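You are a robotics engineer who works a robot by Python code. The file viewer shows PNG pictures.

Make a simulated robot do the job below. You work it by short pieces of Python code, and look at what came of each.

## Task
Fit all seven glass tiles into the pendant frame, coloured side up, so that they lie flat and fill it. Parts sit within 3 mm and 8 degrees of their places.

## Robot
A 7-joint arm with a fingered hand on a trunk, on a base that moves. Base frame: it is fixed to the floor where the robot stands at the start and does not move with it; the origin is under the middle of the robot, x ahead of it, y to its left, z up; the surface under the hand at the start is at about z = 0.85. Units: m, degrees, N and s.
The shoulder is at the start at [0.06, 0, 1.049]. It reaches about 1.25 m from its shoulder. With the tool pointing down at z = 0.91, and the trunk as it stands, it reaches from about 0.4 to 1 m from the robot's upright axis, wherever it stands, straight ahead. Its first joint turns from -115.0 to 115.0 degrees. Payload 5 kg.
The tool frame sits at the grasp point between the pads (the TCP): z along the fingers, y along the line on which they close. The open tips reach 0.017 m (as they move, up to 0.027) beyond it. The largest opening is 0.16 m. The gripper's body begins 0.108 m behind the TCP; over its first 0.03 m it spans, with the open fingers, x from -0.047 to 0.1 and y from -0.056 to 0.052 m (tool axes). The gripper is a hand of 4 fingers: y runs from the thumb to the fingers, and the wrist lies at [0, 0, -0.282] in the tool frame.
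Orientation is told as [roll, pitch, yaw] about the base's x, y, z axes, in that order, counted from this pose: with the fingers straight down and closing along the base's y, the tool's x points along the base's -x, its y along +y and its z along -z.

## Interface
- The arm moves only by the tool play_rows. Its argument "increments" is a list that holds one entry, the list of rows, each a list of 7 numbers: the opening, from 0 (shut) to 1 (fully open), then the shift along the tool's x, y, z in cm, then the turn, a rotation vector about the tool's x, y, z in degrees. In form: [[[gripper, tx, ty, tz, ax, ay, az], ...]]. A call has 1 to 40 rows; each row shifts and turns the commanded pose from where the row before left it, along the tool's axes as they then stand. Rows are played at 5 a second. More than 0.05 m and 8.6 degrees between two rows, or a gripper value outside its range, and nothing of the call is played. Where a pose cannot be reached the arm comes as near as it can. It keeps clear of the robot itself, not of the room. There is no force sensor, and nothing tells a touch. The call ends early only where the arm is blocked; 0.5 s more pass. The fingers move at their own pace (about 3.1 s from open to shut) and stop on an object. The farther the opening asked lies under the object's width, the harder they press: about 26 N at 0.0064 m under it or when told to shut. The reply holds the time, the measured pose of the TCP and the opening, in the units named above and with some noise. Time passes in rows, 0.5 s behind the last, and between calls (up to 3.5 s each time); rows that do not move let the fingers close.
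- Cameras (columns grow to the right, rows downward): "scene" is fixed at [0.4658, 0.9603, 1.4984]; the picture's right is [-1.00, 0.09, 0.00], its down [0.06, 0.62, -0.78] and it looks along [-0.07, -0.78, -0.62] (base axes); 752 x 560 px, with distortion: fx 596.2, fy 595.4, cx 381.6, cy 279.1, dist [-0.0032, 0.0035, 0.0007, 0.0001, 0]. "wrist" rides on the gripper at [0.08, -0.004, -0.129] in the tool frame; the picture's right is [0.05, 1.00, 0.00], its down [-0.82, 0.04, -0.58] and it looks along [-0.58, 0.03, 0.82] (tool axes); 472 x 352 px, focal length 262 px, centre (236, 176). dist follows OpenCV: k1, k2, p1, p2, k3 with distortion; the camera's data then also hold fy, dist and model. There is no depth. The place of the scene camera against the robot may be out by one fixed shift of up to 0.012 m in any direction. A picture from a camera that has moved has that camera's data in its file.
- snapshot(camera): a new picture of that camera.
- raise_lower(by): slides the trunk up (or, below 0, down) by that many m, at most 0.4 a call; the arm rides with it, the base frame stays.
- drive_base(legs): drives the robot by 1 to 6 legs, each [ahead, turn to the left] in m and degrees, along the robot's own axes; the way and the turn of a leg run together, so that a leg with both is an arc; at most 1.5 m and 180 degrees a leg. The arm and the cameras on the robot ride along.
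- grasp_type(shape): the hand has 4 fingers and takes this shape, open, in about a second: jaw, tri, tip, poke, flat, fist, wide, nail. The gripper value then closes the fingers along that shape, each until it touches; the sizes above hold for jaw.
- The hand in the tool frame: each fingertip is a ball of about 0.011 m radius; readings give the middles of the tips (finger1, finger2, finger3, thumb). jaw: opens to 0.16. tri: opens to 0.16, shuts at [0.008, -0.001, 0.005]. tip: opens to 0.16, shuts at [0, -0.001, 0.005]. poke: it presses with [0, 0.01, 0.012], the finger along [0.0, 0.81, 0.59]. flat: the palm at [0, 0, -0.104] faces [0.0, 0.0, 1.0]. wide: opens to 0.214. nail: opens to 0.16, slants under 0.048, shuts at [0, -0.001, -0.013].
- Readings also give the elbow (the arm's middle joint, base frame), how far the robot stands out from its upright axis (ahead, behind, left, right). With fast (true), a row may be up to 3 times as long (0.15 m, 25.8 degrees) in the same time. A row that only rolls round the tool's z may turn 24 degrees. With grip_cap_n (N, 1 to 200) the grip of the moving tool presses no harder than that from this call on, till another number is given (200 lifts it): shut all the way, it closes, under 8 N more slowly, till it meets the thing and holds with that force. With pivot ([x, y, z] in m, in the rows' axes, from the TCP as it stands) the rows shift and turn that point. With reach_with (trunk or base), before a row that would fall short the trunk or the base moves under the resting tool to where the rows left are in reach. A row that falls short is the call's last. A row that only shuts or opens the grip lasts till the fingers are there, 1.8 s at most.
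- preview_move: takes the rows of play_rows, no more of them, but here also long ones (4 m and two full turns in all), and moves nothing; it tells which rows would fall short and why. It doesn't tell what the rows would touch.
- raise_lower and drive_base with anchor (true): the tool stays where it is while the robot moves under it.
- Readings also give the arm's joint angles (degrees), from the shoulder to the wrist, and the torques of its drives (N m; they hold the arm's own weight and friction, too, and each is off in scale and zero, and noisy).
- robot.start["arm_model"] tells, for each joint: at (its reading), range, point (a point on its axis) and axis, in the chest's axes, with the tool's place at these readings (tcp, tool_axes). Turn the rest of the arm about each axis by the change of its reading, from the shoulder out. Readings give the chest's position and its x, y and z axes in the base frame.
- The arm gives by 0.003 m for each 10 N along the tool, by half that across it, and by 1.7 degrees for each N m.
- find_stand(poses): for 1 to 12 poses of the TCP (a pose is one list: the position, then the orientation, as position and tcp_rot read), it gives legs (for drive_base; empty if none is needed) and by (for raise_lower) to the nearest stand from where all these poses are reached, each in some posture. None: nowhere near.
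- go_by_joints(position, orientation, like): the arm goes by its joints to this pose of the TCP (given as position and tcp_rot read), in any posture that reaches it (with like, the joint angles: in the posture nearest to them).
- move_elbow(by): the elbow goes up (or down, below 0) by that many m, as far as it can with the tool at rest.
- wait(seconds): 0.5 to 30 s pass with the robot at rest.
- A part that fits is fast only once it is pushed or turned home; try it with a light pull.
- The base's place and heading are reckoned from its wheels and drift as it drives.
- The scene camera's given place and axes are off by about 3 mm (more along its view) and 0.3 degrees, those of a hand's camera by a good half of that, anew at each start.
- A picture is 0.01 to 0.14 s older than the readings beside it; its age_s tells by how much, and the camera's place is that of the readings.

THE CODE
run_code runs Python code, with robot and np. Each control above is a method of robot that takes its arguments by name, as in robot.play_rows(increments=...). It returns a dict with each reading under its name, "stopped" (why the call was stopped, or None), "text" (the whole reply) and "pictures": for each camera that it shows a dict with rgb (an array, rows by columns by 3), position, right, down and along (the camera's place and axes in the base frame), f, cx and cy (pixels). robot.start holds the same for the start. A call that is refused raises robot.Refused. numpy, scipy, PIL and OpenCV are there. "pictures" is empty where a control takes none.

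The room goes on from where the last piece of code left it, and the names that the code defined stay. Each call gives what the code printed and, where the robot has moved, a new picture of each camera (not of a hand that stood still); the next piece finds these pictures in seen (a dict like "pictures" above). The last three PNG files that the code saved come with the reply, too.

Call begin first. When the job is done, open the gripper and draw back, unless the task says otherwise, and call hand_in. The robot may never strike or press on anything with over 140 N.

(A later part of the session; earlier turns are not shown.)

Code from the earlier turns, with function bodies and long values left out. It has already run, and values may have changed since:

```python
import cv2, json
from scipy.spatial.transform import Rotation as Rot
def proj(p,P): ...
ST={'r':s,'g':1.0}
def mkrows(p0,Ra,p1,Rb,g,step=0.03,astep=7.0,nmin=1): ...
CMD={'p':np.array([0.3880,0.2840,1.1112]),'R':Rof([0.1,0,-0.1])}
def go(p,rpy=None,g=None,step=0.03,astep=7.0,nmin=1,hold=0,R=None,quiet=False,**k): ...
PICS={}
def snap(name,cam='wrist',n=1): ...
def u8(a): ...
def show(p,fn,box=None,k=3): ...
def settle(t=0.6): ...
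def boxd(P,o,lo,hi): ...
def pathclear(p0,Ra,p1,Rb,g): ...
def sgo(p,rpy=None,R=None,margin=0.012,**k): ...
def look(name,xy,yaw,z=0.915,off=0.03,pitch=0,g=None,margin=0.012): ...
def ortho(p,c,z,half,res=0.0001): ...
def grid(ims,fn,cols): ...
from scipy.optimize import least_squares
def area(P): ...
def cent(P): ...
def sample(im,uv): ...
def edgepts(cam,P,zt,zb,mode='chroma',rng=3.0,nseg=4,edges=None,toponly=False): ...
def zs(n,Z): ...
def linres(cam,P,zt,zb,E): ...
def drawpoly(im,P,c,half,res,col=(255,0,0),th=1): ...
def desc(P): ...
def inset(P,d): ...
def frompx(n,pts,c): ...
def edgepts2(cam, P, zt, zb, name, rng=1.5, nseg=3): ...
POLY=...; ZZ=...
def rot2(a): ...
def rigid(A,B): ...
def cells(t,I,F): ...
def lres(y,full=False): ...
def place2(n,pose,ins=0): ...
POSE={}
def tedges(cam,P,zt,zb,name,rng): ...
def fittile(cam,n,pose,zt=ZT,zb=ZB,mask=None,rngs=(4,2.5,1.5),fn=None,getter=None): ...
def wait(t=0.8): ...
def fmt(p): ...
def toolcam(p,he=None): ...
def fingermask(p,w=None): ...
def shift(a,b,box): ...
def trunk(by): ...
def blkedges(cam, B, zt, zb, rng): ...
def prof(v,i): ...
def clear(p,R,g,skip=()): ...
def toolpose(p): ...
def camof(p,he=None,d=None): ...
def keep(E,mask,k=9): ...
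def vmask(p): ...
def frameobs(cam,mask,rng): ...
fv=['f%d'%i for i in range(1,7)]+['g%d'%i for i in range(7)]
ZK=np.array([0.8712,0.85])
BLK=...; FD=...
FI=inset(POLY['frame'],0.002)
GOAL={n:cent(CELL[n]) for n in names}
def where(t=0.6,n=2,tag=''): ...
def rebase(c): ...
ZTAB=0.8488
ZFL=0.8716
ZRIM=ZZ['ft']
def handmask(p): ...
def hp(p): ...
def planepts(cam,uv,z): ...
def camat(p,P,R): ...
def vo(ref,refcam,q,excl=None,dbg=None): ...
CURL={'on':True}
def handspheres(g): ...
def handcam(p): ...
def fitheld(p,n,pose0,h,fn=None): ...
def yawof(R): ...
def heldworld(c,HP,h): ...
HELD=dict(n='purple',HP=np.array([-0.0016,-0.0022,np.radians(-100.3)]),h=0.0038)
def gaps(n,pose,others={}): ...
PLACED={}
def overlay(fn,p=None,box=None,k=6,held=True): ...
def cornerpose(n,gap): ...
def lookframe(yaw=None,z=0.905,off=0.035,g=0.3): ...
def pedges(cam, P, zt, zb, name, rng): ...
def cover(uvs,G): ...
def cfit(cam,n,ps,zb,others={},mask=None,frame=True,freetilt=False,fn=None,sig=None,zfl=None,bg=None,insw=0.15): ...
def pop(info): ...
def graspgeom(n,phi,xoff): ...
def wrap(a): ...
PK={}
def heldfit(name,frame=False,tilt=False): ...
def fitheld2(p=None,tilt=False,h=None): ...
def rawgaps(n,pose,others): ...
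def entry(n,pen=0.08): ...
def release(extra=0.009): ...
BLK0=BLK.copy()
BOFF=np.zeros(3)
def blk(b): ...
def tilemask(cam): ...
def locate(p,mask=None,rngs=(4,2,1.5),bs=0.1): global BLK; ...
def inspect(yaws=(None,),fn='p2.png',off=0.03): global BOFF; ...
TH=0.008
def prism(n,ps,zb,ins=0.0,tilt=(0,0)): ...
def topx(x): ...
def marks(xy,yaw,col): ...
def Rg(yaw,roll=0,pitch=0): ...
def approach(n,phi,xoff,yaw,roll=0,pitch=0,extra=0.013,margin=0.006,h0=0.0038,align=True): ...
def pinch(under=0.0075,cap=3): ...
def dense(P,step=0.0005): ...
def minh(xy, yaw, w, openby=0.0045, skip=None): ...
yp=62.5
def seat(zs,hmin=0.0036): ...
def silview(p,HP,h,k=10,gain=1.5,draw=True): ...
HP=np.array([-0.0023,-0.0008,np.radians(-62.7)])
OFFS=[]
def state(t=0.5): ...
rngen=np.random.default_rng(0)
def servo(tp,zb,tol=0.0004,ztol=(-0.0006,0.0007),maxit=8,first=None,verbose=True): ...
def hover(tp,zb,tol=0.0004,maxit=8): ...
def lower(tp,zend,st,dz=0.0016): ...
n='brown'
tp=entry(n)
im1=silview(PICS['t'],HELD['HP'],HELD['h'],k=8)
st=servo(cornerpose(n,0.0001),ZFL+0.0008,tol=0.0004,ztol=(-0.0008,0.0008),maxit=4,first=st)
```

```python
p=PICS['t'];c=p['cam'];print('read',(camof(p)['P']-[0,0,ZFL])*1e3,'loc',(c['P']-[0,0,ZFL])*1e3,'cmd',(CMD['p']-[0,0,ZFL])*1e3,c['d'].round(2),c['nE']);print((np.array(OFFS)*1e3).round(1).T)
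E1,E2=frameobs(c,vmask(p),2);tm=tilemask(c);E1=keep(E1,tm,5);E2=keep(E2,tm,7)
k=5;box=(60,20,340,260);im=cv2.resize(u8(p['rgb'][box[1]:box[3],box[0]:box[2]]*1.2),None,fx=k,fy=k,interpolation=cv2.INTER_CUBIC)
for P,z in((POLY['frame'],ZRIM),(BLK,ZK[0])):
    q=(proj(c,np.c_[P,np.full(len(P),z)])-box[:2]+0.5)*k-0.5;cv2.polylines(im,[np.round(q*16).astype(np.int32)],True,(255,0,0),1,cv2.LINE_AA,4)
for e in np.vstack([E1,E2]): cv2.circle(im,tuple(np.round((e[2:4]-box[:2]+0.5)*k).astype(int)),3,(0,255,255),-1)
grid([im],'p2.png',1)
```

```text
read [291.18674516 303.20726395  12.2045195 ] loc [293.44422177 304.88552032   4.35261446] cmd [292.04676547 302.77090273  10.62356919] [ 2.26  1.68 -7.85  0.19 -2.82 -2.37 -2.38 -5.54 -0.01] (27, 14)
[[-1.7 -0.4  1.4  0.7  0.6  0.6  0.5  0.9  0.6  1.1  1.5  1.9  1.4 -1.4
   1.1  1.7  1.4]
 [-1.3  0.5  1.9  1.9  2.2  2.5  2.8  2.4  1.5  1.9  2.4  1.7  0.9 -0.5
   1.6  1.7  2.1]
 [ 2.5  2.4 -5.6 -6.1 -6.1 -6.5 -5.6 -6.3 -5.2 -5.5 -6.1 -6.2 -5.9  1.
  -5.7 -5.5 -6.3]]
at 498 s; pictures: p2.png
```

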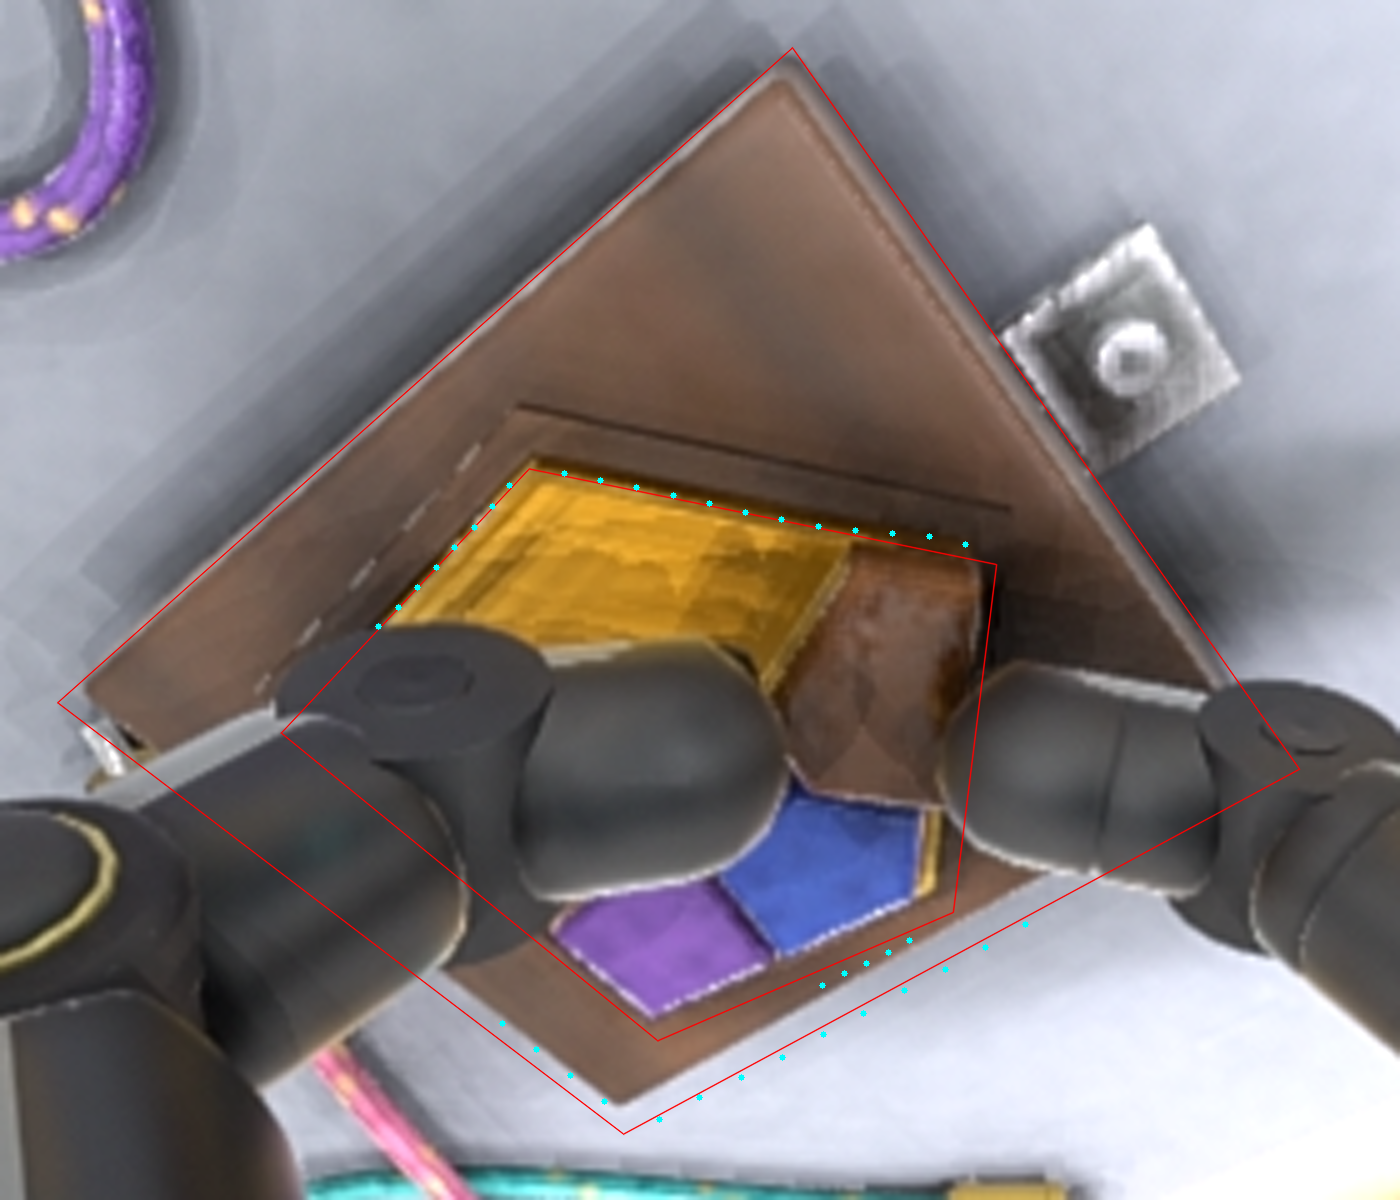

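```python
def bfeat(pr): return (pr[:,0]-pr[:,2]*1.0)/(pr.sum(1)/3+25)*100
def bobs(cam,B,mask,rng,zt,zb):
    E=np.array(edgepts(cam,B,zt,zb,lambda pr:-(pr[:,2]-0.5*pr[:,0]),rng,16));E=E[E[:,1]==0]
    F=np.array(edgepts(cam,B,zt,zb,bfeat,rng,16));F=F[F[:,1]==1]
    return keep(np.vstack([E,F]),mask)
def sres(cam,P,zt,zb,E):
    r=linres(cam,P,zt,zb,E);c=proj(cam,np.r_[P.mean(0),zt])[0]
    i=E[:,0].astype(int);z=np.where(E[:,1]>0,zb,zt);A=proj(cam,np.c_[P[i],z]);B=proj(cam,np.c_[P[(i+1)%len(P)],z]);t=B-A
    return r*-np.sign((c-A)[:,0]*t[:,1]-(c-A)[:,1]*t[:,0])   # positive = outward
for v in fv:
    cam=camof(PICS[v],d=FD[v]);E=bobs(cam,BLK0,vmask(PICS[v]),3,ZK[0],ZTAB);r=sres(cam,BLK0,ZK[0],ZTAB,E)
    print(v,[(int(i),'F' if E[E[:,0]==i][0,1] else 'n',round(float(np.median(r[E[:,0]==i])),2),round(float(np.std(r[E[:,0]==i])),2)) for i in np.unique(E[:,0])])
```

```text
f1 [(0, 'n', 0.04, 0.16), (1, 'n', 0.05, 1.2), (2, 'n', -0.04, 0.06), (3, 'n', 0.01, 0.27)]
f2 [(0, 'n', -0.07, 0.08), (1, 'n', 0.04, 0.27), (2, 'n', -0.02, 0.08), (3, 'F', -1.91, 0.18)]
f3 [(0, 'n', -0.2, 0.19), (1, 'n', 0.04, 0.74), (2, 'F', -0.07, 0.08), (3, 'n', -0.07, 0.16)]
f4 [(0, 'n', -0.07, 0.1), (1, 'n', 0.06, 0.25), (2, 'F', -2.39, 0.08), (3, 'n', -0.08, 0.59)]
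f5 [(0, 'F', -1.66, 0.28), (1, 'n', -0.08, 0.2), (2, 'n', -0.15, 0.13), (3, 'n', 0.06, 0.61)]
f6 [(0, 'F', 0.63, 0.27), (1, 'n', -0.08, 0.75), (2, 'n', -0.0, 0.03), (3, 'n', -0.16, 0.19)]
g0 [(0, 'n', 0.11, 0.14), (1, 'F', 0.63, 1.5), (2, 'n', 0.04, 0.09), (3, 'n', 0.16, 0.22)]
g1 [(0, 'n', 0.11, 0.16), (1, 'F', -1.76, 0.34), (2, 'n', 0.01, 0.08), (3, 'n', 0.08, 0.03)]
g2 [(0, 'n', 0.06, 0.09), (1, 'n', -0.0, 0.16), (2, 'F', -0.45, 0.14), (3, 'n', 0.04, 0.11)]
g3 [(0, 'n', 0.12, 0.16), (1, 'n', 0.13, 0.23), (2, 'F', -3.48, 1.16), (3, 'n', 0.07, 0.11)]
g4 [(0, 'n', -0.08, 0.15), (1, 'n', 0.18, 0.83), (2, 'n', 0.03, 0.05), (3, 'F', -0.05, 0.49)]
g5 [(0, 'n', -0.0, 0.07), (1, 'n', -0.01, 0.08), (2, 'n', 0.09, 0.11), (3, 'F', -0.95, 0.12)]
g6 [(0, 'F', 0.79, 0.34), (1, 'n', 0.08, 0.12), (2, 'n', 0.05, 0.12), (3, 'n', -0.03, 0.89)]
at 498 s; pictures: none, as the robot has not moved
```

```python
def rob(r): return np.sign(r)*np.sqrt(np.log1p((r/1.5)**2))*1.5
RO=[]
def locate(p,mask=None,rngs=(3,2,1.25),bs=0.12,track=True):
    global BLK
    mask=vmask(p) if mask is None else mask;d=np.zeros(9);P0=camof(p)['P'];d0=np.zeros(3);sp=0.6
    if track and 'prior' not in p:
        RO.append((p['cmd'][0],p['cmd'][1],P0-p['cmd'][0]));o=[o for a,R,o in RO[-12:] if np.linalg.norm(a-p['cmd'][0])<0.02 and np.trace(R.T@p['cmd'][1])>2.99]
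        p['prior']=(0.45*(p['cmd'][0]+np.mean(o,0)-P0)*1e3,0.45 if len(o)>3 else 0.6)
    if 'prior' in p: d0,sp=p['prior']
    d[:3]=d0
    for k,rng in enumerate(rngs):
        cam=camof(p,d=d[:6]*1e-3);BLK=blk(BOFF+d[6:]);E1,E2=frameobs(cam,mask,rng);tm=tilemask(cam);E1=keep(E1,tm,7);E2=keep(E2,tm,7)
        w1=(0.25 if k==0 else 0.6) if bs<1 else 1.0
        def f(x):
            cam=camof(p,d=x[:6]*1e-3)
            return np.r_[w1*rob(linres(cam,POLY['frame'],ZZ['ft'],ZZ['fb'],E1)/0.3) if len(E1) else [],rob(linres(cam,blk(BOFF+x[6:]),ZK[0],0,E2)/0.3),(x[:3]-d0)/sp,x[3:6]/1.5,x[6:]/bs]
        so=least_squares(f,d);d=so.x
    cam=camof(p,d=d[:6]*1e-3);cam['med']=np.median(np.abs(so.fun))*0.3;cam['d']=d;cam['nE']=(len(E1),len(E2));cam['E']=(E1,E2);p['cam']=cam;BLK=blk(BOFF)
    if np.abs(d[:3]).max()>2.2: print('WARNING locate far from reading',d.round(1))
    return cam
def locview(p,fn,k=4,box=(60,20,360,260)):
    c=p['cam'];im=cv2.resize(u8(p['rgb'][box[1]:box[3],box[0]:box[2]]*1.2),None,fx=k,fy=k,interpolation=cv2.INTER_CUBIC)
    L=[(POLY['frame'],ZRIM,(255,0,0)),(BLK,ZK[0],(255,0,0))]+[(place2(m,ps,0.0004),ZFL+TH-0.0006,(0,255,0)) for m,ps in PLACED.items()]
    for P,z,col in L:
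        q=(proj(c,np.c_[P,np.full(len(P),z)])-box[:2]+0.5)*k-0.5;cv2.polylines(im,[np.round(q*16).astype(np.int32)],True,col,1,cv2.LINE_AA,4)
    for e in np.vstack([e for e in c['E'] if len(e)]): cv2.circle(im,tuple(np.round((e[2:4]-box[:2]+0.5)*k).astype(int)),2,(0,255,255),-1)
    grid([im],fn,1)
go(CMD['p']+[0,0,0.002],quiet=True);OFFS.clear()
for i in range(5):
    c,ps,z=state();print(c['d'].round(2),round(c['med'],2),c['nE'],fmt(ps),round((z-ZFL)*1e3,2),(OFFS[-1]*1e3).round(2))
    if i<4: go(CMD['p']+[0,0,0.001*(-1)**i*1.5],quiet=True)
locview(PICS['t'],'p2.png')
```

```text
[-1.23 -1.35 -0.49  0.48  0.08 -0.64 -0.01 -0.02  0.04] 0.07 (19, 15) (289.76, 300.60, 0.3) 9.74 [-1.96  0.22  1.62]
[-1.01 -0.73 -0.2   0.65  0.12 -0.65  0.   -0.02  0.05] 0.06 (21, 14) (289.82, 300.82, 0.3) 11.0 [-1.9   0.45  1.38]
[-0.97 -0.71 -0.3   0.64 -0.12 -0.56 -0.01 -0.03  0.03] 0.06 (21, 14) (289.86, 300.84, 0.3) 10.9 [-1.86  0.47  2.79]
[-0.32 -0.05 -0.78  0.26  0.1  -0.46 -0.01  0.01  0.06] 0.03 (22, 14) (289.89, 300.54, 0.3) 12.27 [-1.83  0.17  2.66]
[-0.42 -0.09 -0.16  0.41 -0.09 -0.62 -0.02 -0.03  0.03] 0.07 (21, 13) (290.15, 299.98, 0.3) 10.64 [-1.57 -0.39  2.52]
at 503 s; pictures: scene, wrist, p2.png
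```

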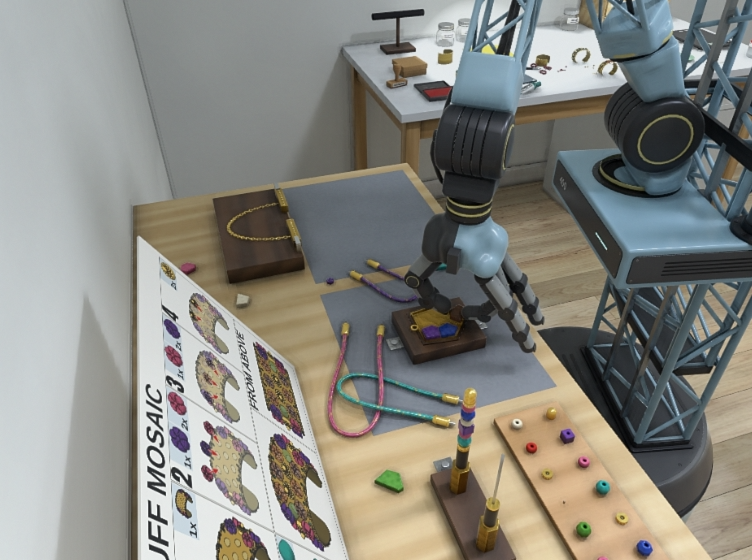

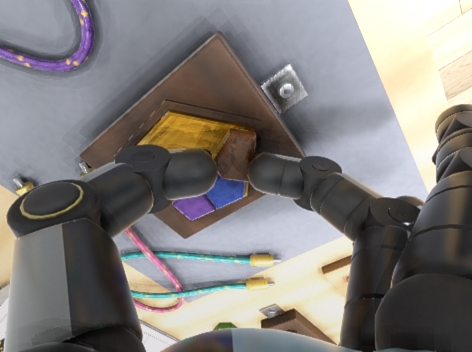

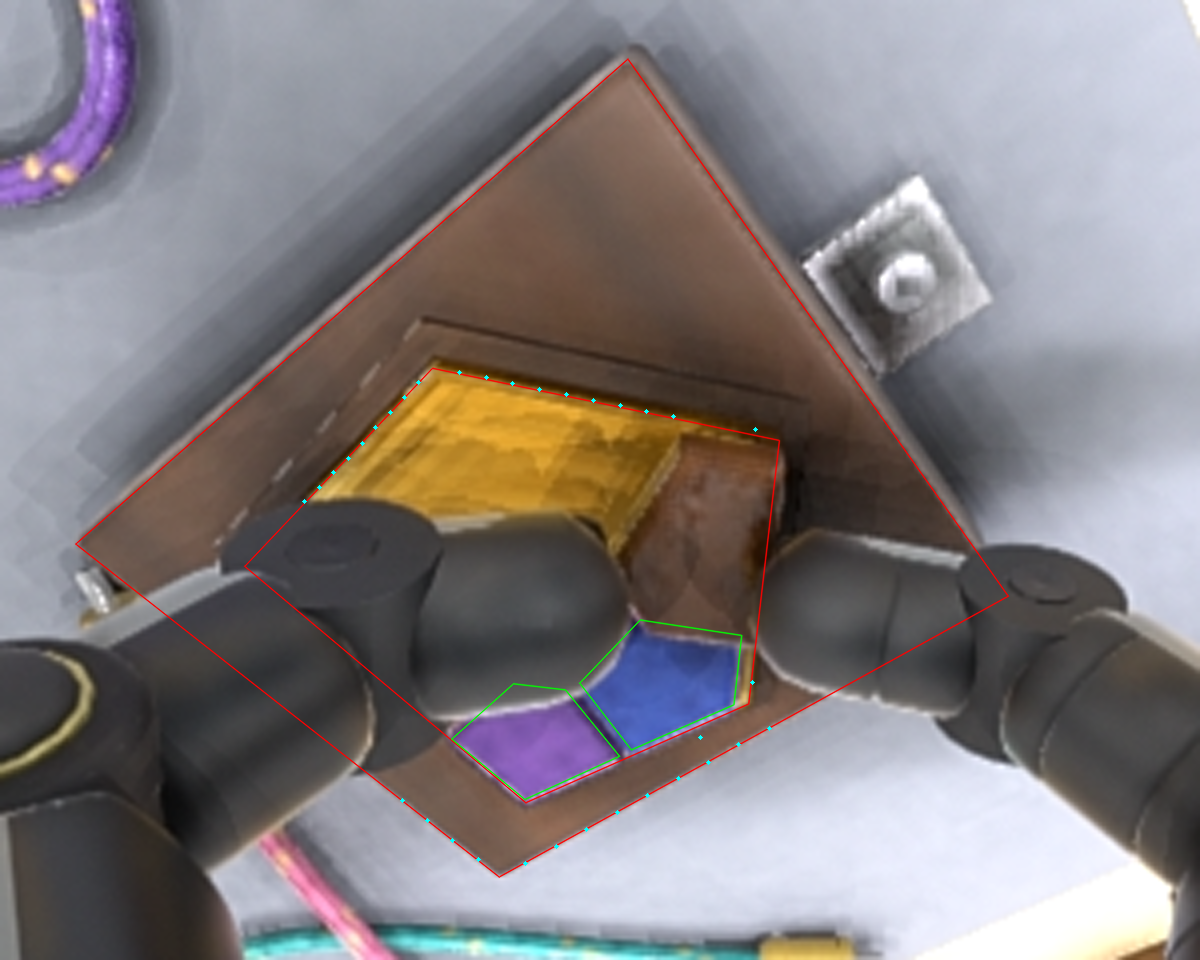

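```python
def bygaps(n,g):
    ps=np.r_[GOAL[n],0.0];P=place2(n,ps)
    e=np.roll(FI,-1,0)-FI;nr=np.c_[e[:,1],-e[:,0]]/np.linalg.norm(e,axis=1)[:,None]
    k=list(g);d=np.array([((FI[i]-P)@nr[i]).min() for i in k])
    return ps+np.r_[np.linalg.lstsq(nr[k],d-np.array([g[i] for i in k])*1e-3,rcond=None)[0],0]
t1=bygaps(n,{0:1.3,1:-0.3});t2=bygaps(n,{0:1.3,1:0.9})
st=servo(t1,ZFL+0.0092,tol=0.0007,maxit=5)
st=servo(t1,ZFL+0.0072,tol=0.001,maxit=2,first=st)
st=servo(t1,ZFL+0.0056,tol=0.001,ztol=(-0.0007,0.0005),maxit=3,first=st)
print('shift');st=servo(t2,ZFL+0.0055,tol=0.00045,ztol=(-0.0008,0.0006),maxit=5,first=st)
grid([silview(PICS['t'],HELD['HP'],HELD['h'],k=8)],'p1.png',1)
```

```text
0 err [-3.61 -0.77] 0.33 above floor 10.66 {'w0': -1.63, 'w1': -3.13, 'blue': 3.99} 0.07
1 err [-0.27 -0.78] 0.29 above floor 9.2 {'w0': 1.35, 'w1': -1.12, 'blue': 2.1} 0.09
2 err [-0.01  0.32] 0.31 above floor 9.01 {'w0': 1.06, 'w1': -0.09, 'blue': 1.04} 0.07
1 err [-0.8  0.7] 0.28 above floor 6.56 {'w0': 0.19, 'w1': -0.25, 'blue': 1.17} 0.04
2 err [ 0.08 -0.23] 0.26 above floor 6.48 {'w0': 1.41, 'w1': -0.47, 'blue': 1.45} 0.07
1 err [ 0.23 -0.03] 0.26 above floor 5.08 {'w0': 1.45, 'w1': -0.21, 'blue': 1.2} 0.06
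shift
1 err [-0.17 -0.07] 0.32 above floor 4.89 {'w0': 1.09, 'w1': 0.7, 'blue': 0.25} 0.07
at 510 s; pictures: scene, wrist, p1.png
```

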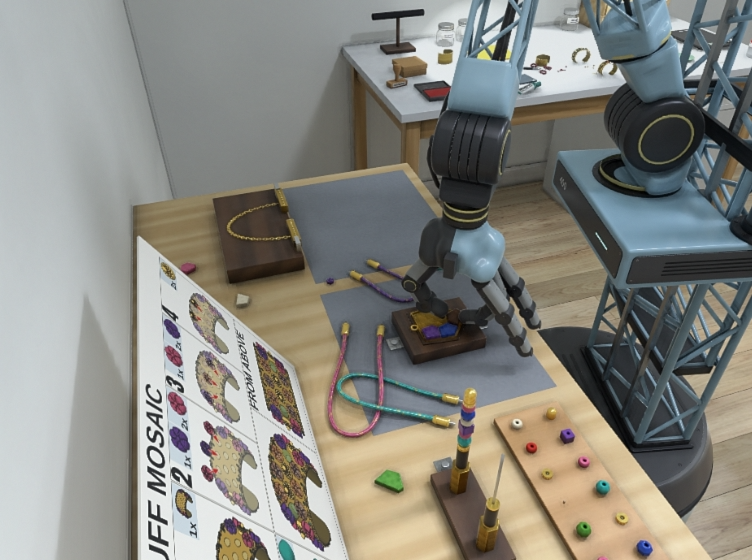

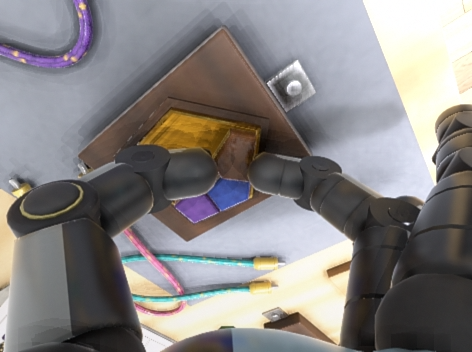

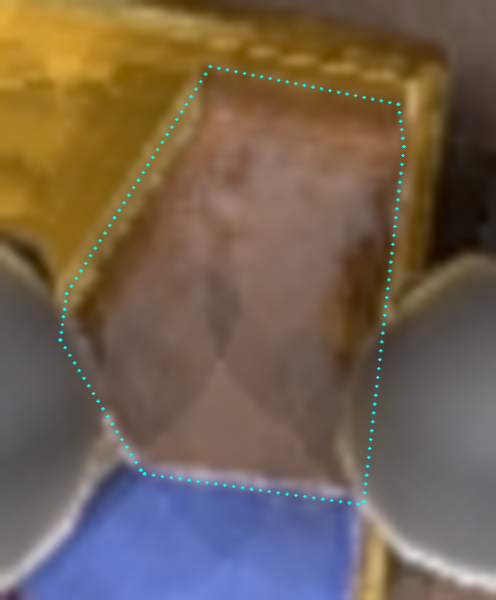

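```python
st=servo(t2,ZFL+0.003,tol=0.001,maxit=2,first=st)
st=servo(t2,ZFL+0.0009,tol=0.001,maxit=2,first=st)
print('slide');st=servo(bygaps(n,{0:0.05,1:0.2}),ZFL+0.0009,tol=0.00045,ztol=(-0.0008,0.0008),maxit=4,first=st)
grid([silview(PICS['t'],HELD['HP'],HELD['h'],k=6)],'p1.png',1)
release();HELD['on']=False
ps_=inspect((80,-80));
```

```text
1 err [-0.41 -0.54] 0.29 above floor 2.54 {'w0': 1.11, 'w1': 0.18, 'blue': 0.78} 0.1
1 err [ 0.96 -0.27] 0.33 above floor 0.78 {'w0': 2.18, 'w1': 1.22, 'blue': -0.22} 0.07
slide
1 err [ 0.95 -0.11] 0.31 above floor 0.82 {'w0': 0.86, 'w1': 0.64, 'blue': 0.3} 0.1
2 err [ 0.91 -0.12] 0.3 above floor 0.82 {'w0': 0.84, 'w1': 0.61, 'blue': 0.33} 0.1
3 err [0.32 0.36] 0.3 above floor 0.38 {'w0': 0.09, 'w1': 0.64, 'blue': 0.27} 0.07
4 err [0.44 0.45] 0.27 above floor 1.27 {'w0': 0.16, 'w1': 0.8, 'blue': 0.12} 0.05
release at (293.45, 302.45, 0.3) 1.27 {'w0': 0.15, 'w1': 0.82, 'blue': 0.1} w 0.0141
locate 0.07 [-0.06  0.3   0.29 -0.04  0.44 -0.9   0.22  0.42 -0.12] (33, 45)
locate 0.08 [ 0.51 -0.28 -0.01  0.81  0.45  0.37  0.19  0.36  0.02] (41, 41)
block offset [ 0.44  0.08 -0.02]
purple off goal [-0.38 -0.5 ] 0.2 moved [-0.58 -0.28] spread [0.29 0.81] {'w3': 1.05, 'w4': 1.02, 'blue': 0.63}
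blue off goal [ 0.13 -0.3 ] 0.6 moved [0.66 0.27] spread [0.03 0.41] {'w0': 0.81, 'w4': 0.78, 'purple': 0.63, 'brown': 0.35}
brown off goal [0.72 0.18] -0.0 moved [ 0.91 -0.28] spread [1.09 0.49] {'w0': 1.15, 'w1': 1.17, 'blue': 0.35}
at 531 s; pictures: scene, wrist, p1.png, p2.png
```

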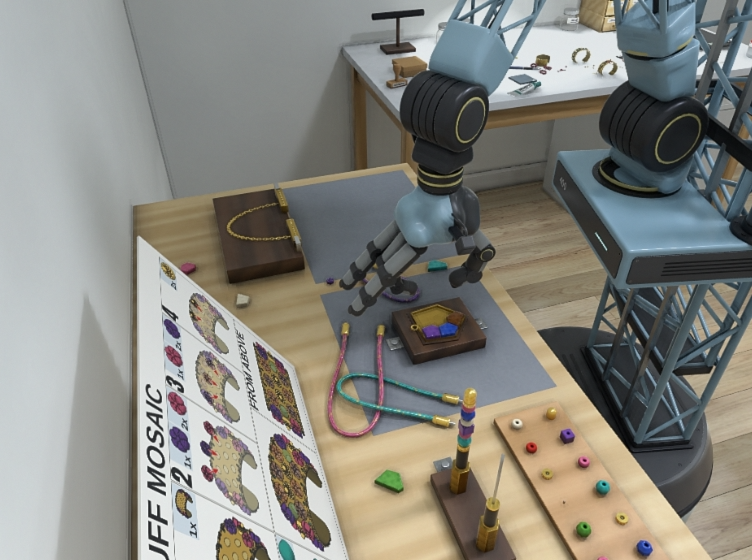

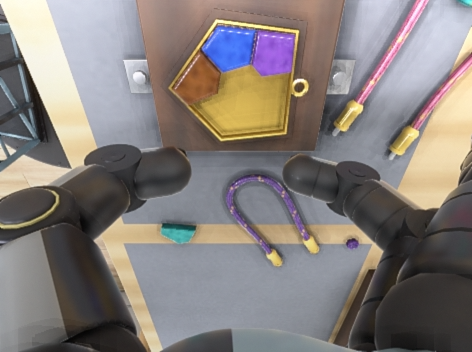

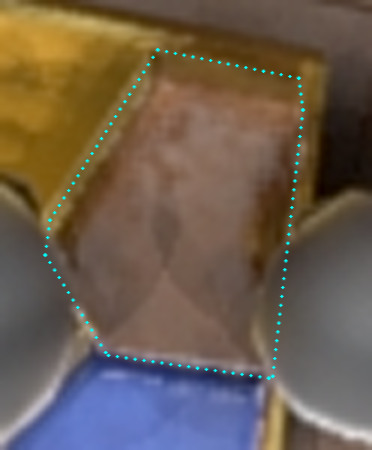

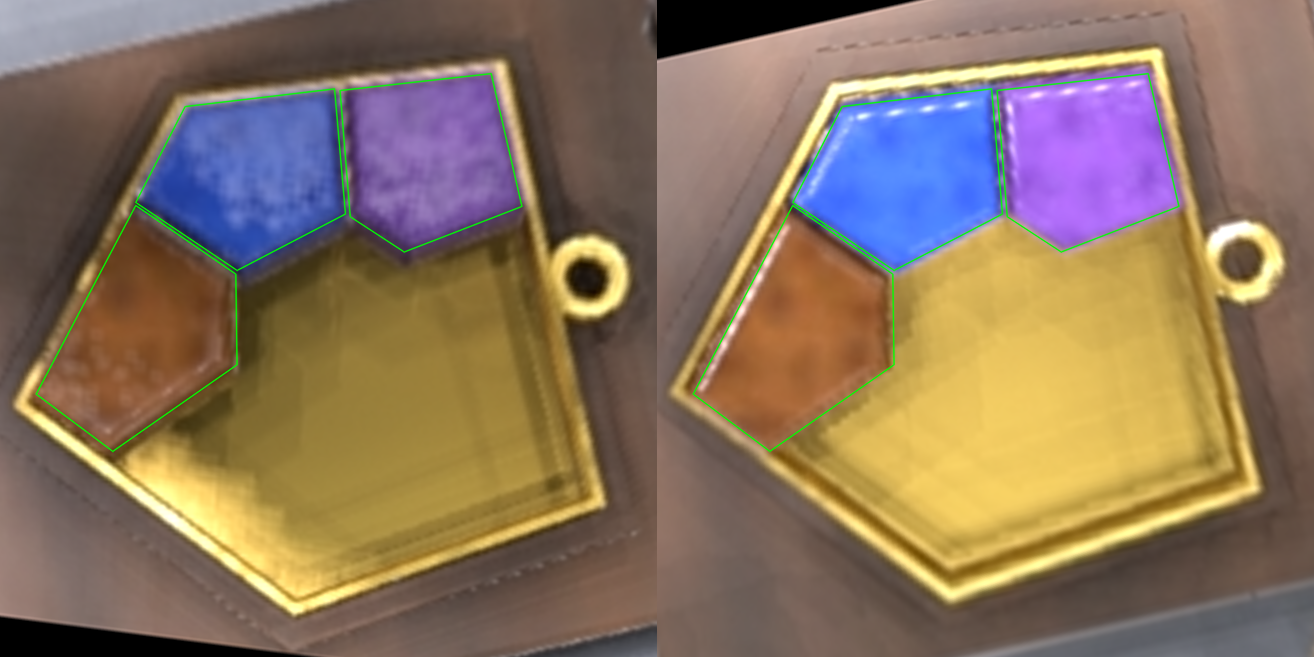

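```python
CURL['on']=True
out=[]
for y0 in (153.7,-26.3,35,-145,97,-83):
    best=[]
    for dy in (-14,-7,0,7,14):
        for roll in (0,3,6,9,12,16):
            for pitch in range(-24,25,4):
                R=Rg(y0+dy,roll,pitch);P=np.r_[POSE['green'][:2],ZTAB+0.004]
                low=min((P+R@[x,0.124,-0.014])[2]-0.011 for x in(-0.03,0.03))-ZTAB
                if low<0.005: continue
                c_=clear(P,R,0.2);best.append((round(c_[0]-0.0002*abs(pitch)-0.0003*roll-0.0002*abs(dy),4),round(c_[0],4),c_[1],y0+dy,roll,pitch,round(low,3)))
    print(y0,sorted(best)[::-1][:3])
```

```text
153.7 [(0.0143, 0.0191, 'card', 146.7, 6, -8, np.float64(0.015)), (0.0135, 0.0182, 'card', 146.7, 3, -12, np.float64(0.007)), (0.0123, 0.0162, 'post0', 146.7, 3, -8, np.float64(0.009))]
-26.3 [(-0.0055, 0.0021, 'post0', -12.3, 16, 0, np.float64(0.041)), (-0.0065, 0.0019, 'post0', -12.3, 16, 4, np.float64(0.038)), (-0.0075, 0.0009, 'post0', -12.3, 16, -4, np.float64(0.038))]
35 [(-0.0029, 0.0079, 'postbase', 21, 16, 16, np.float64(0.031)), (-0.0045, 0.0055, 'postbase', 21, 16, 12, np.float64(0.033)), (-0.0062, 0.0054, 'card', 21, 16, 20, np.float64(0.028))]
-145 [(0.0009, 0.0057, 'card', -152, 6, -8, np.float64(0.015)), (-0.0002, 0.0037, 'card', -152, 3, -8, np.float64(0.009)), (-0.0005, 0.004, 'post0', -159, 3, -4, np.float64(0.011))]
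97 [(-0.0094, -0.0018, 'postbase', 83, 16, 0, np.float64(0.041)), (-0.0103, -0.0015, 'card', 111, 12, -12, np.float64(0.025)), (-0.0107, -0.0046, 'postbase', 111, 3, -12, np.float64(0.007))]
-83 [(-0.0314, -0.025, 'card', -83, 16, 8, np.float64(0.036)), (-0.0316, -0.0214, 'card', -90, 16, 20, np.float64(0.028)), (-0.0321, -0.0227, 'card', -90, 16, 16, np.float64(0.031))]
at 531 s; pictures: none, as the robot has not moved
```

```python
Pg=np.r_[POSE['green'][:2]+[0.001,0.002],ZTAB+0.004]
for yw,roll,pitch in ((147,8,-6),(149,8,-8),(146,8,-4),(146,9,-7),(150,7,-10)):
    R=Rg(yw,roll,pitch);print(yw,roll,pitch,clear(Pg,R,0.2),[((Pg+R@[x,y,z])-[0,0,ZTAB+0.011]).round(3).tolist() for x in(-0.03,0.03) for y,z in((0.124,-0.014),(0.109,-0.003))])
R=Rg(147,8,-7);best=[]
for az in range(180,331,15):
    for el in (20,35,50,65,80,90):
        d=np.array([np.cos(np.radians(az))*np.cos(np.radians(el)),np.sin(np.radians(az))*np.cos(np.radians(el)),np.sin(np.radians(el))])
        best.append((round(pathclear(Pg+[0,0,0.02],R,Pg+[0,0,0.02]+0.12*d,R,0.2)[0],4),round(clear(Pg+[0,0,0.02]+0.12*d,R,0.2)[0],3),az,el))
print(sorted(best)[::-1][:5],pathclear(Pg,R,Pg+[0,0,0.024],R,0.2))
CURL['on']=False
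sgo([0.33,0.3,0.96],[0,0,0],margin=0.003,quiet=True);sgo([0.37,0.36,0.97],[0,0,80],g=0.19,quiet=True)
Pw=np.array([0.40,0.43,0.94])
rows=mkrows(CMD['p'],CMD['R'],Pw,R,0.19,0.04,8)+mkrows(Pw,R,Pg,R,0.19,0.04)
print(robot.preview_move(increments=[rows])['text'],ST['r']['joint angles'],ST['r']['elbow'])
```

```text
147 8 -6 (0.01722846316863684, 'card') [[0.328, 0.467, 0.027], [0.334, 0.479, 0.014], [0.378, 0.435, 0.021], [0.384, 0.446, 0.008]]
149 8 -8 (0.015676609910099986, 'card') [[0.332, 0.463, 0.028], [0.337, 0.476, 0.015], [0.383, 0.433, 0.02], [0.388, 0.445, 0.007]]
146 8 -4 (0.016513321255623437, 'post0') [[0.325, 0.469, 0.026], [0.332, 0.481, 0.013], [0.375, 0.436, 0.022], [0.381, 0.447, 0.009]]
146 9 -7 (0.015753463965125114, 'card') [[0.327, 0.469, 0.03], [0.333, 0.48, 0.017], [0.376, 0.435, 0.022], [0.382, 0.447, 0.009]]
150 7 -10 (0.011478151074453467, 'card') [[0.334, 0.461, 0.027], [0.339, 0.474, 0.014], [0.385, 0.431, 0.016], [0.39, 0.444, 0.004]]
[(0.0233, 0.08, 285, 65), (0.0233, 0.071, 285, 50), (0.0233, 0.068, 300, 65), (0.0233, 0.059, 300, 80), (0.0233, 0.059, 285, 80)] (0.017000443978735312, 'card')
every row is in reach
fingertips at the last pose, as now bent (base frame): [[0.378, 0.435, 0.88], [0.404, 0.533, 0.869], [0.328, 0.469, 0.886], [0.432, 0.578, 0.864]] [4.1, 27.6, 52.6, 108.6, -26.0, 56.8, -110.1] [0.1506, 0.0178, 1.4735]
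at 536 s; pictures: scene, wrist
```

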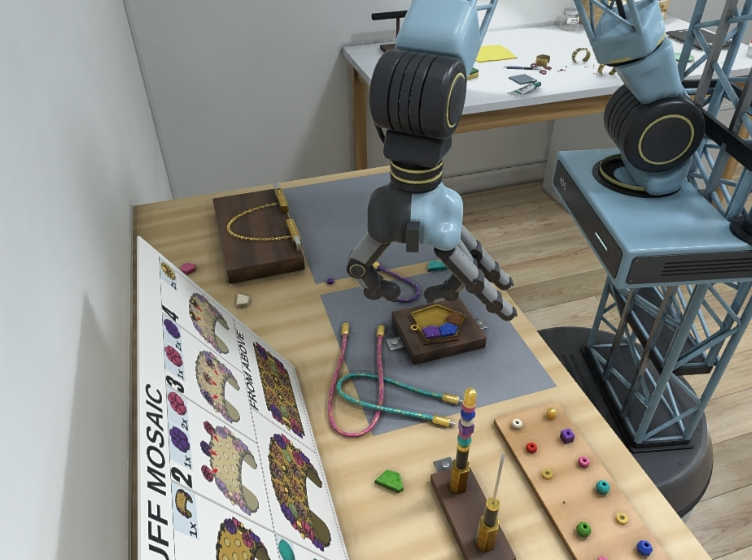

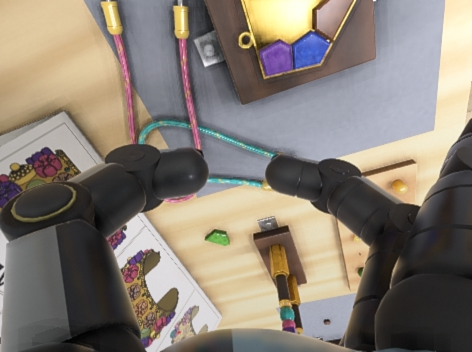

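```python
RG=Rg(147,8,-6)
dG=np.array([np.cos(np.radians(285))*np.cos(np.radians(58)),np.sin(np.radians(285))*np.cos(np.radians(58)),np.sin(np.radians(58))])
sgo([0.40,0.42,0.99],R=Rg(120,4,-3),quiet=True)
sgo(Pg+[0,0,0.02]+0.13*dG,R=RG);print(ST['r']['joint angles'],ST['r']['elbow'])
sgo(Pg+[0,0,0.02]+0.04*dG,step=0.01,margin=0.018);settle();print(ST['r']['elbow'])
p=snap('s','scene',n=2);show(p,'p1.png',box=(240,200,560,560),k=3)
```

```text
at [0.4324 0.4867 0.9832] [8.0, -5.9, 147.1] err mm [-1.1 -0.6  0.2] deg [-0.05 -0.08  0.1 ] w 0.0301
[-7.2, 51.5, 61.8, 78.1, -37.7, 83.1, -169.2] [0.2899, 0.0851, 1.3417]
at [0.4194 0.5313 0.9083] [8.0, -5.8, 146.8] err mm [-1.8 -2.1  1.6] deg [-0.11 -0.17 -0.2 ] w 0.0301
  settled err [-1.7 -2.   1.6] [ 0.11 -0.19 -0.12] [-12.6, 56.5, 58.4, 77.5, -40.4, 78.1, -166.0] 1.0443
[0.3042, 0.1284, 1.3021]
at 542 s; pictures: scene, wrist, p1.png
```

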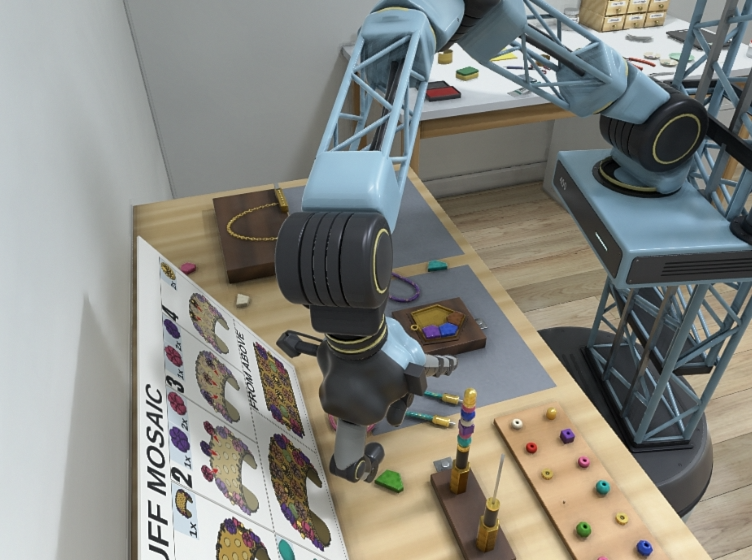

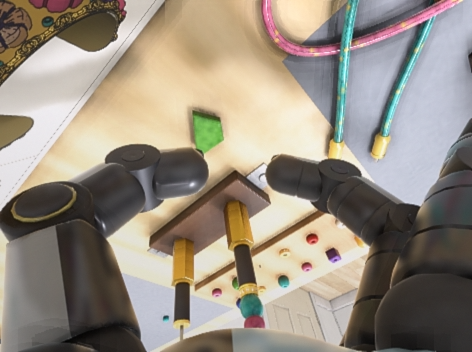

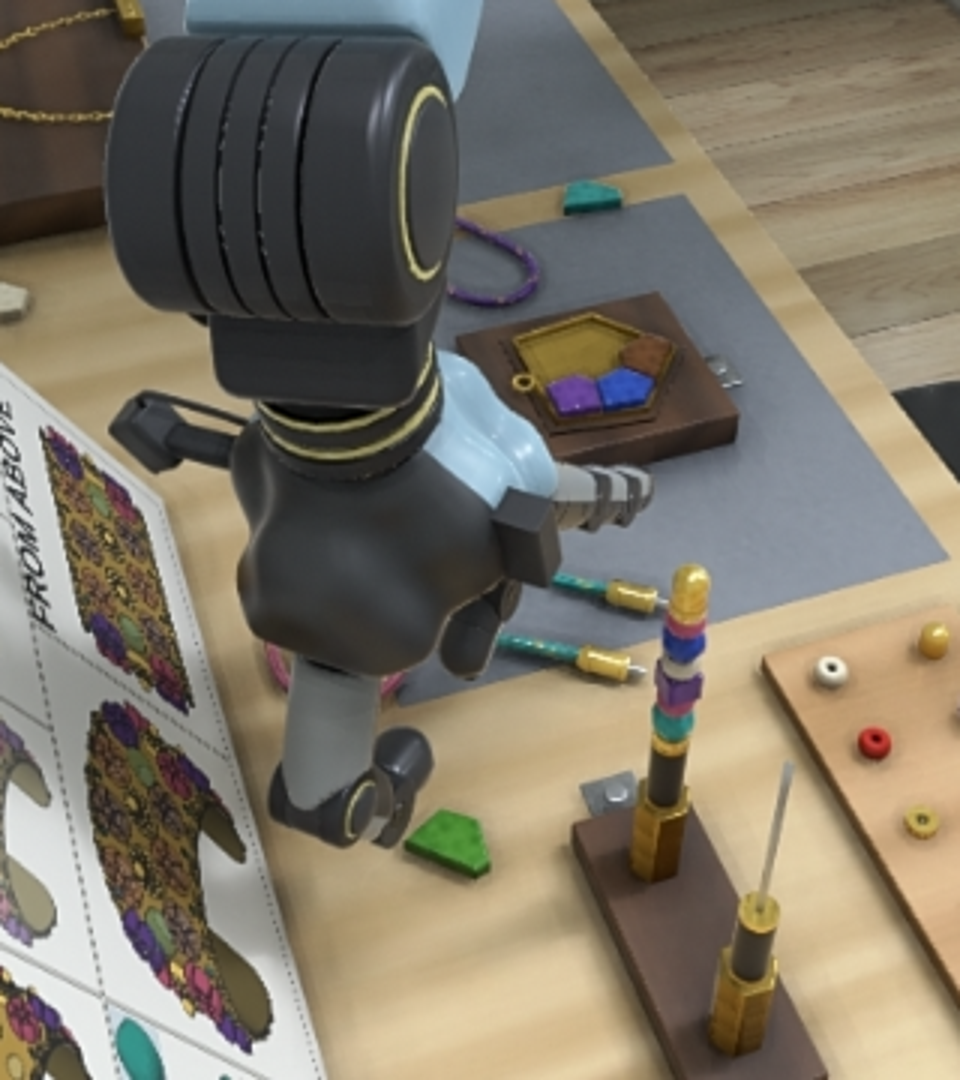

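```python
n='green';print((graspgeom(n,-32.5,0)[2]*1e3).round(1))
P_=graspgeom(n,-32.5,0)[2];xo=float(np.clip(0,min(P_[2,0],P_[3,0])+0.005,max(P_[2,0],P_[3,0])-0.005));print(xo)
approach(n,-32.5,xo,147,roll=8,pitch=-6,align=False,h0=0.0044,margin=0.01)
print(clear(CMD['p'],CMD['R'],0.19))
p=snap('s','scene',n=2);im=cv2.resize(u8(p['rgb'][300:540,260:520]),None,fx=4,fy=4,interpolation=cv2.INTER_CUBIC);grid([im],'p1.png',1)
```

```text
[[ 13.6 -10.4]
 [ 17.9  -4.9]
 [  6.5  12.4]
 [-10.   11.2]
 [-18.   -8. ]]
0.0
tile (416.03, 552.85, -173.5) {'ins': 0.18, 'rms': 0.52} was (414.68, 551.88, -173.8)
0 h 4.59 err(hand) [1.21 0.36] (415.63, 552.70, -173.3)
1 h 5.05 err(hand) [0.83 0.35] (416.70, 552.73, -173.5)
2 h 4.39 err(hand) [ 0.93 -0.4 ] (416.16, 552.71, -173.5)
width 21.8 HP (1.09, -1.65, 32.5)
(0.017034750564701995, 'card')
at 551 s; pictures: scene, wrist, p1.png
```

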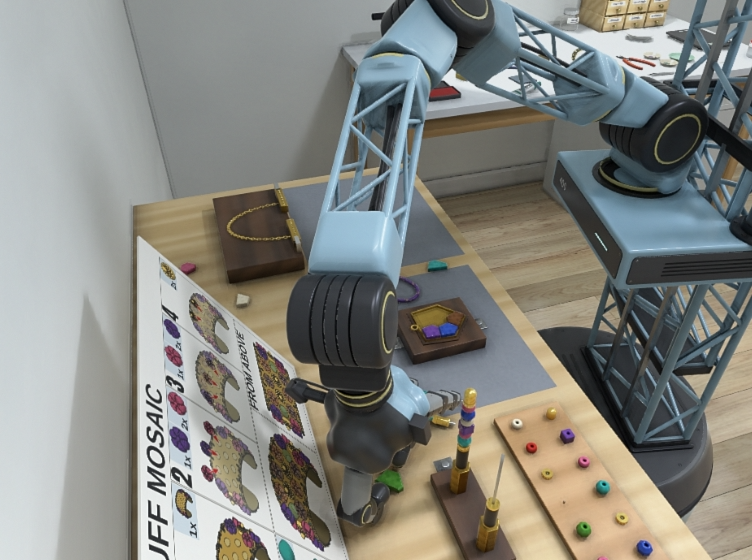

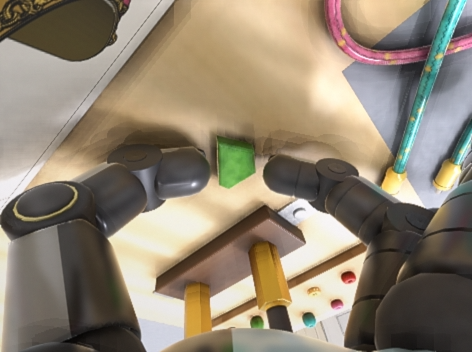

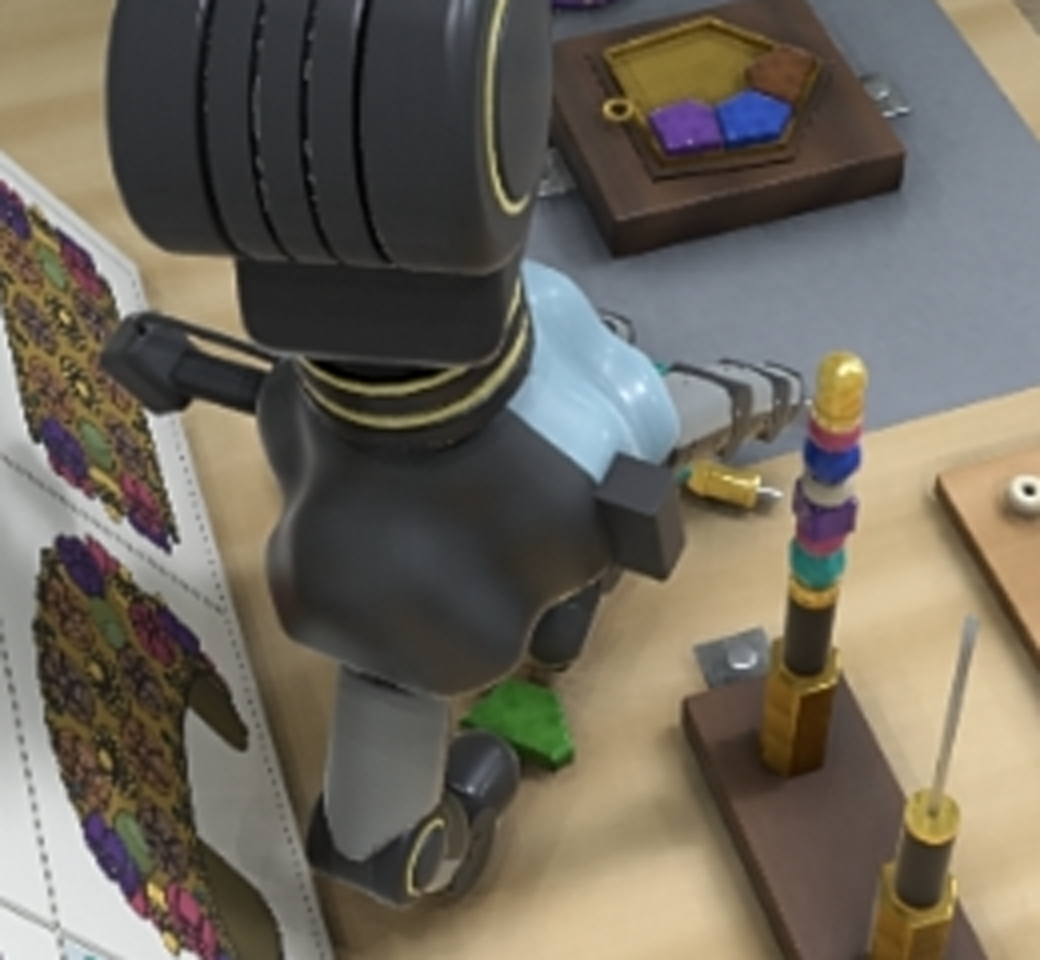

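```python
pinch()
```

```text
asked 7.8 width 0.0139 [[0.03, 0.1106, -0.0036], [0.0001, 0.0162, -0.0122], [-0.0295, 0.1111, -0.0041], [-0.0001, -0.0206, -0.0144]] [0.4162, 0.5499, 0.8536] [7.8, -5.8, 146.9]
0.0089 [[0.0304, 0.1235, -0.0122], [-0.0003, 0.0152, -0.0114], [-0.0301, 0.1248, -0.0149], [0.0, -0.0164, -0.014]]
pre (0.75, -1.80, 40.2) {'ins': 0.4, 'rms': 0.7}
closed (0.67, -2.70, 39.3) {'ins': 0.82, 'rms': 0.9}
lifted (-12.14, -5.48, 36.4) {'ins': 1.01, 'rms': 0.98}
at 556 s; pictures: scene, wrist, p1.png
```

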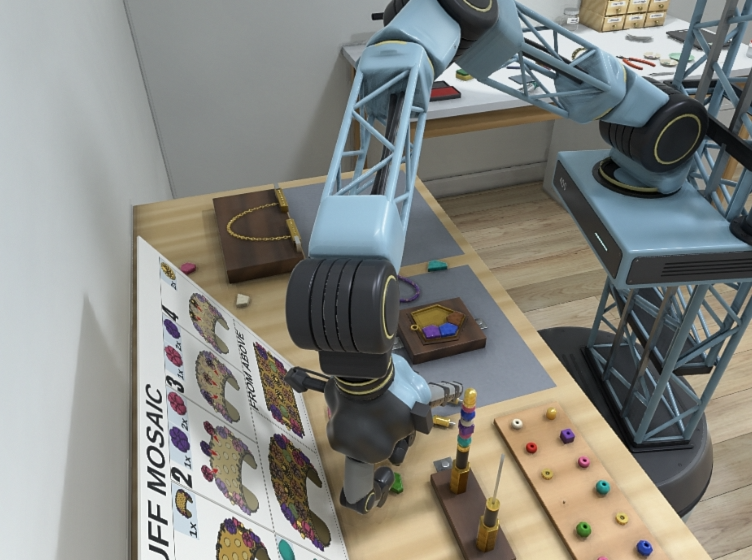

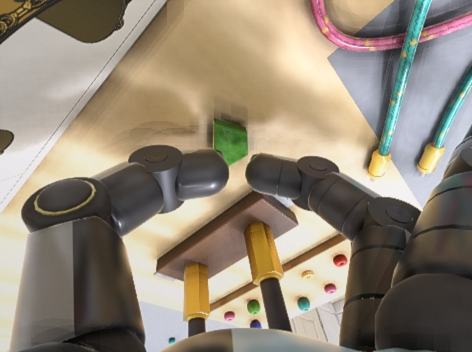

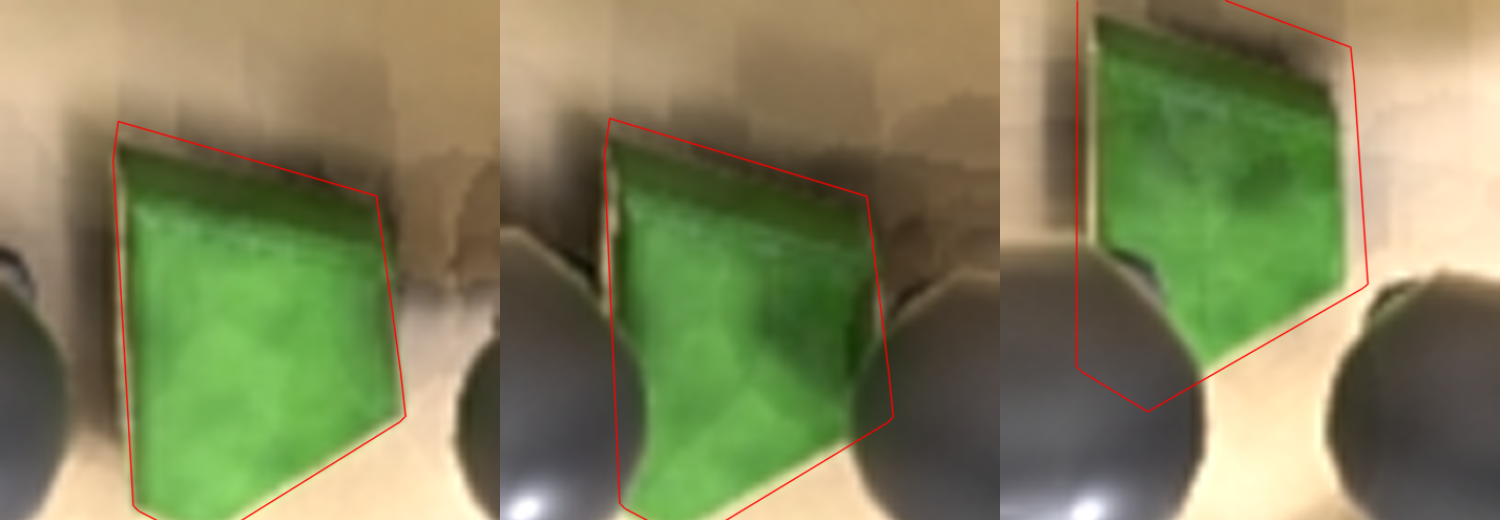

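```python
HELD['on']=False;CURL['on']=False
go(CMD['p'],g=0.18,hold=3,quiet=True);wait();p=snap('t',n=3);ps,info=cfit(camof(p),n,POSE[n],ZTAB,mask=fingermask(p),frame=False);print(fmt(ps),info);POSE[n]=ps
CURL['on']=True
for yw,roll,pitch in ((148,3,-7),(149,3,-8),(150,3.5,-7),(147,3,-6)): print(yw,roll,pitch,clear(np.r_[ps[:2],ZTAB+0.004],Rg(yw,roll,pitch),0.18))
CURL['on']=False
approach(n,-32.5,-0.001,149,roll=3.5,pitch=-7,align=False,h0=0.0045,margin=0.01)
print(clear(CMD['p'],CMD['R'],0.19))
```

```text
(415.90, 552.29, -176.0) {'ins': 0.18, 'rms': 0.52}
148 3 -7 (0.014782798834113896, 'post0')
149 3 -8 (0.016318140062640228, 'post0')
150 3.5 -7 (0.014581704034978944, 'post0')
147 3 -6 (0.01342364663458704, 'post0')
tile (416.47, 554.56, -176.2) {'ins': 0.16, 'rms': 0.55} was (415.90, 552.29, -176.0)
0 h 3.92 err(hand) [0.04 0.04] (416.03, 552.73, -176.2)
1 h 4.86 err(hand) [0.   0.35] (415.91, 553.64, -176.1)
width 21.7 HP (1.06, -0.87, 32.5)
(0.016016914573924006, 'post0')
at 566 s; pictures: scene, wrist
```

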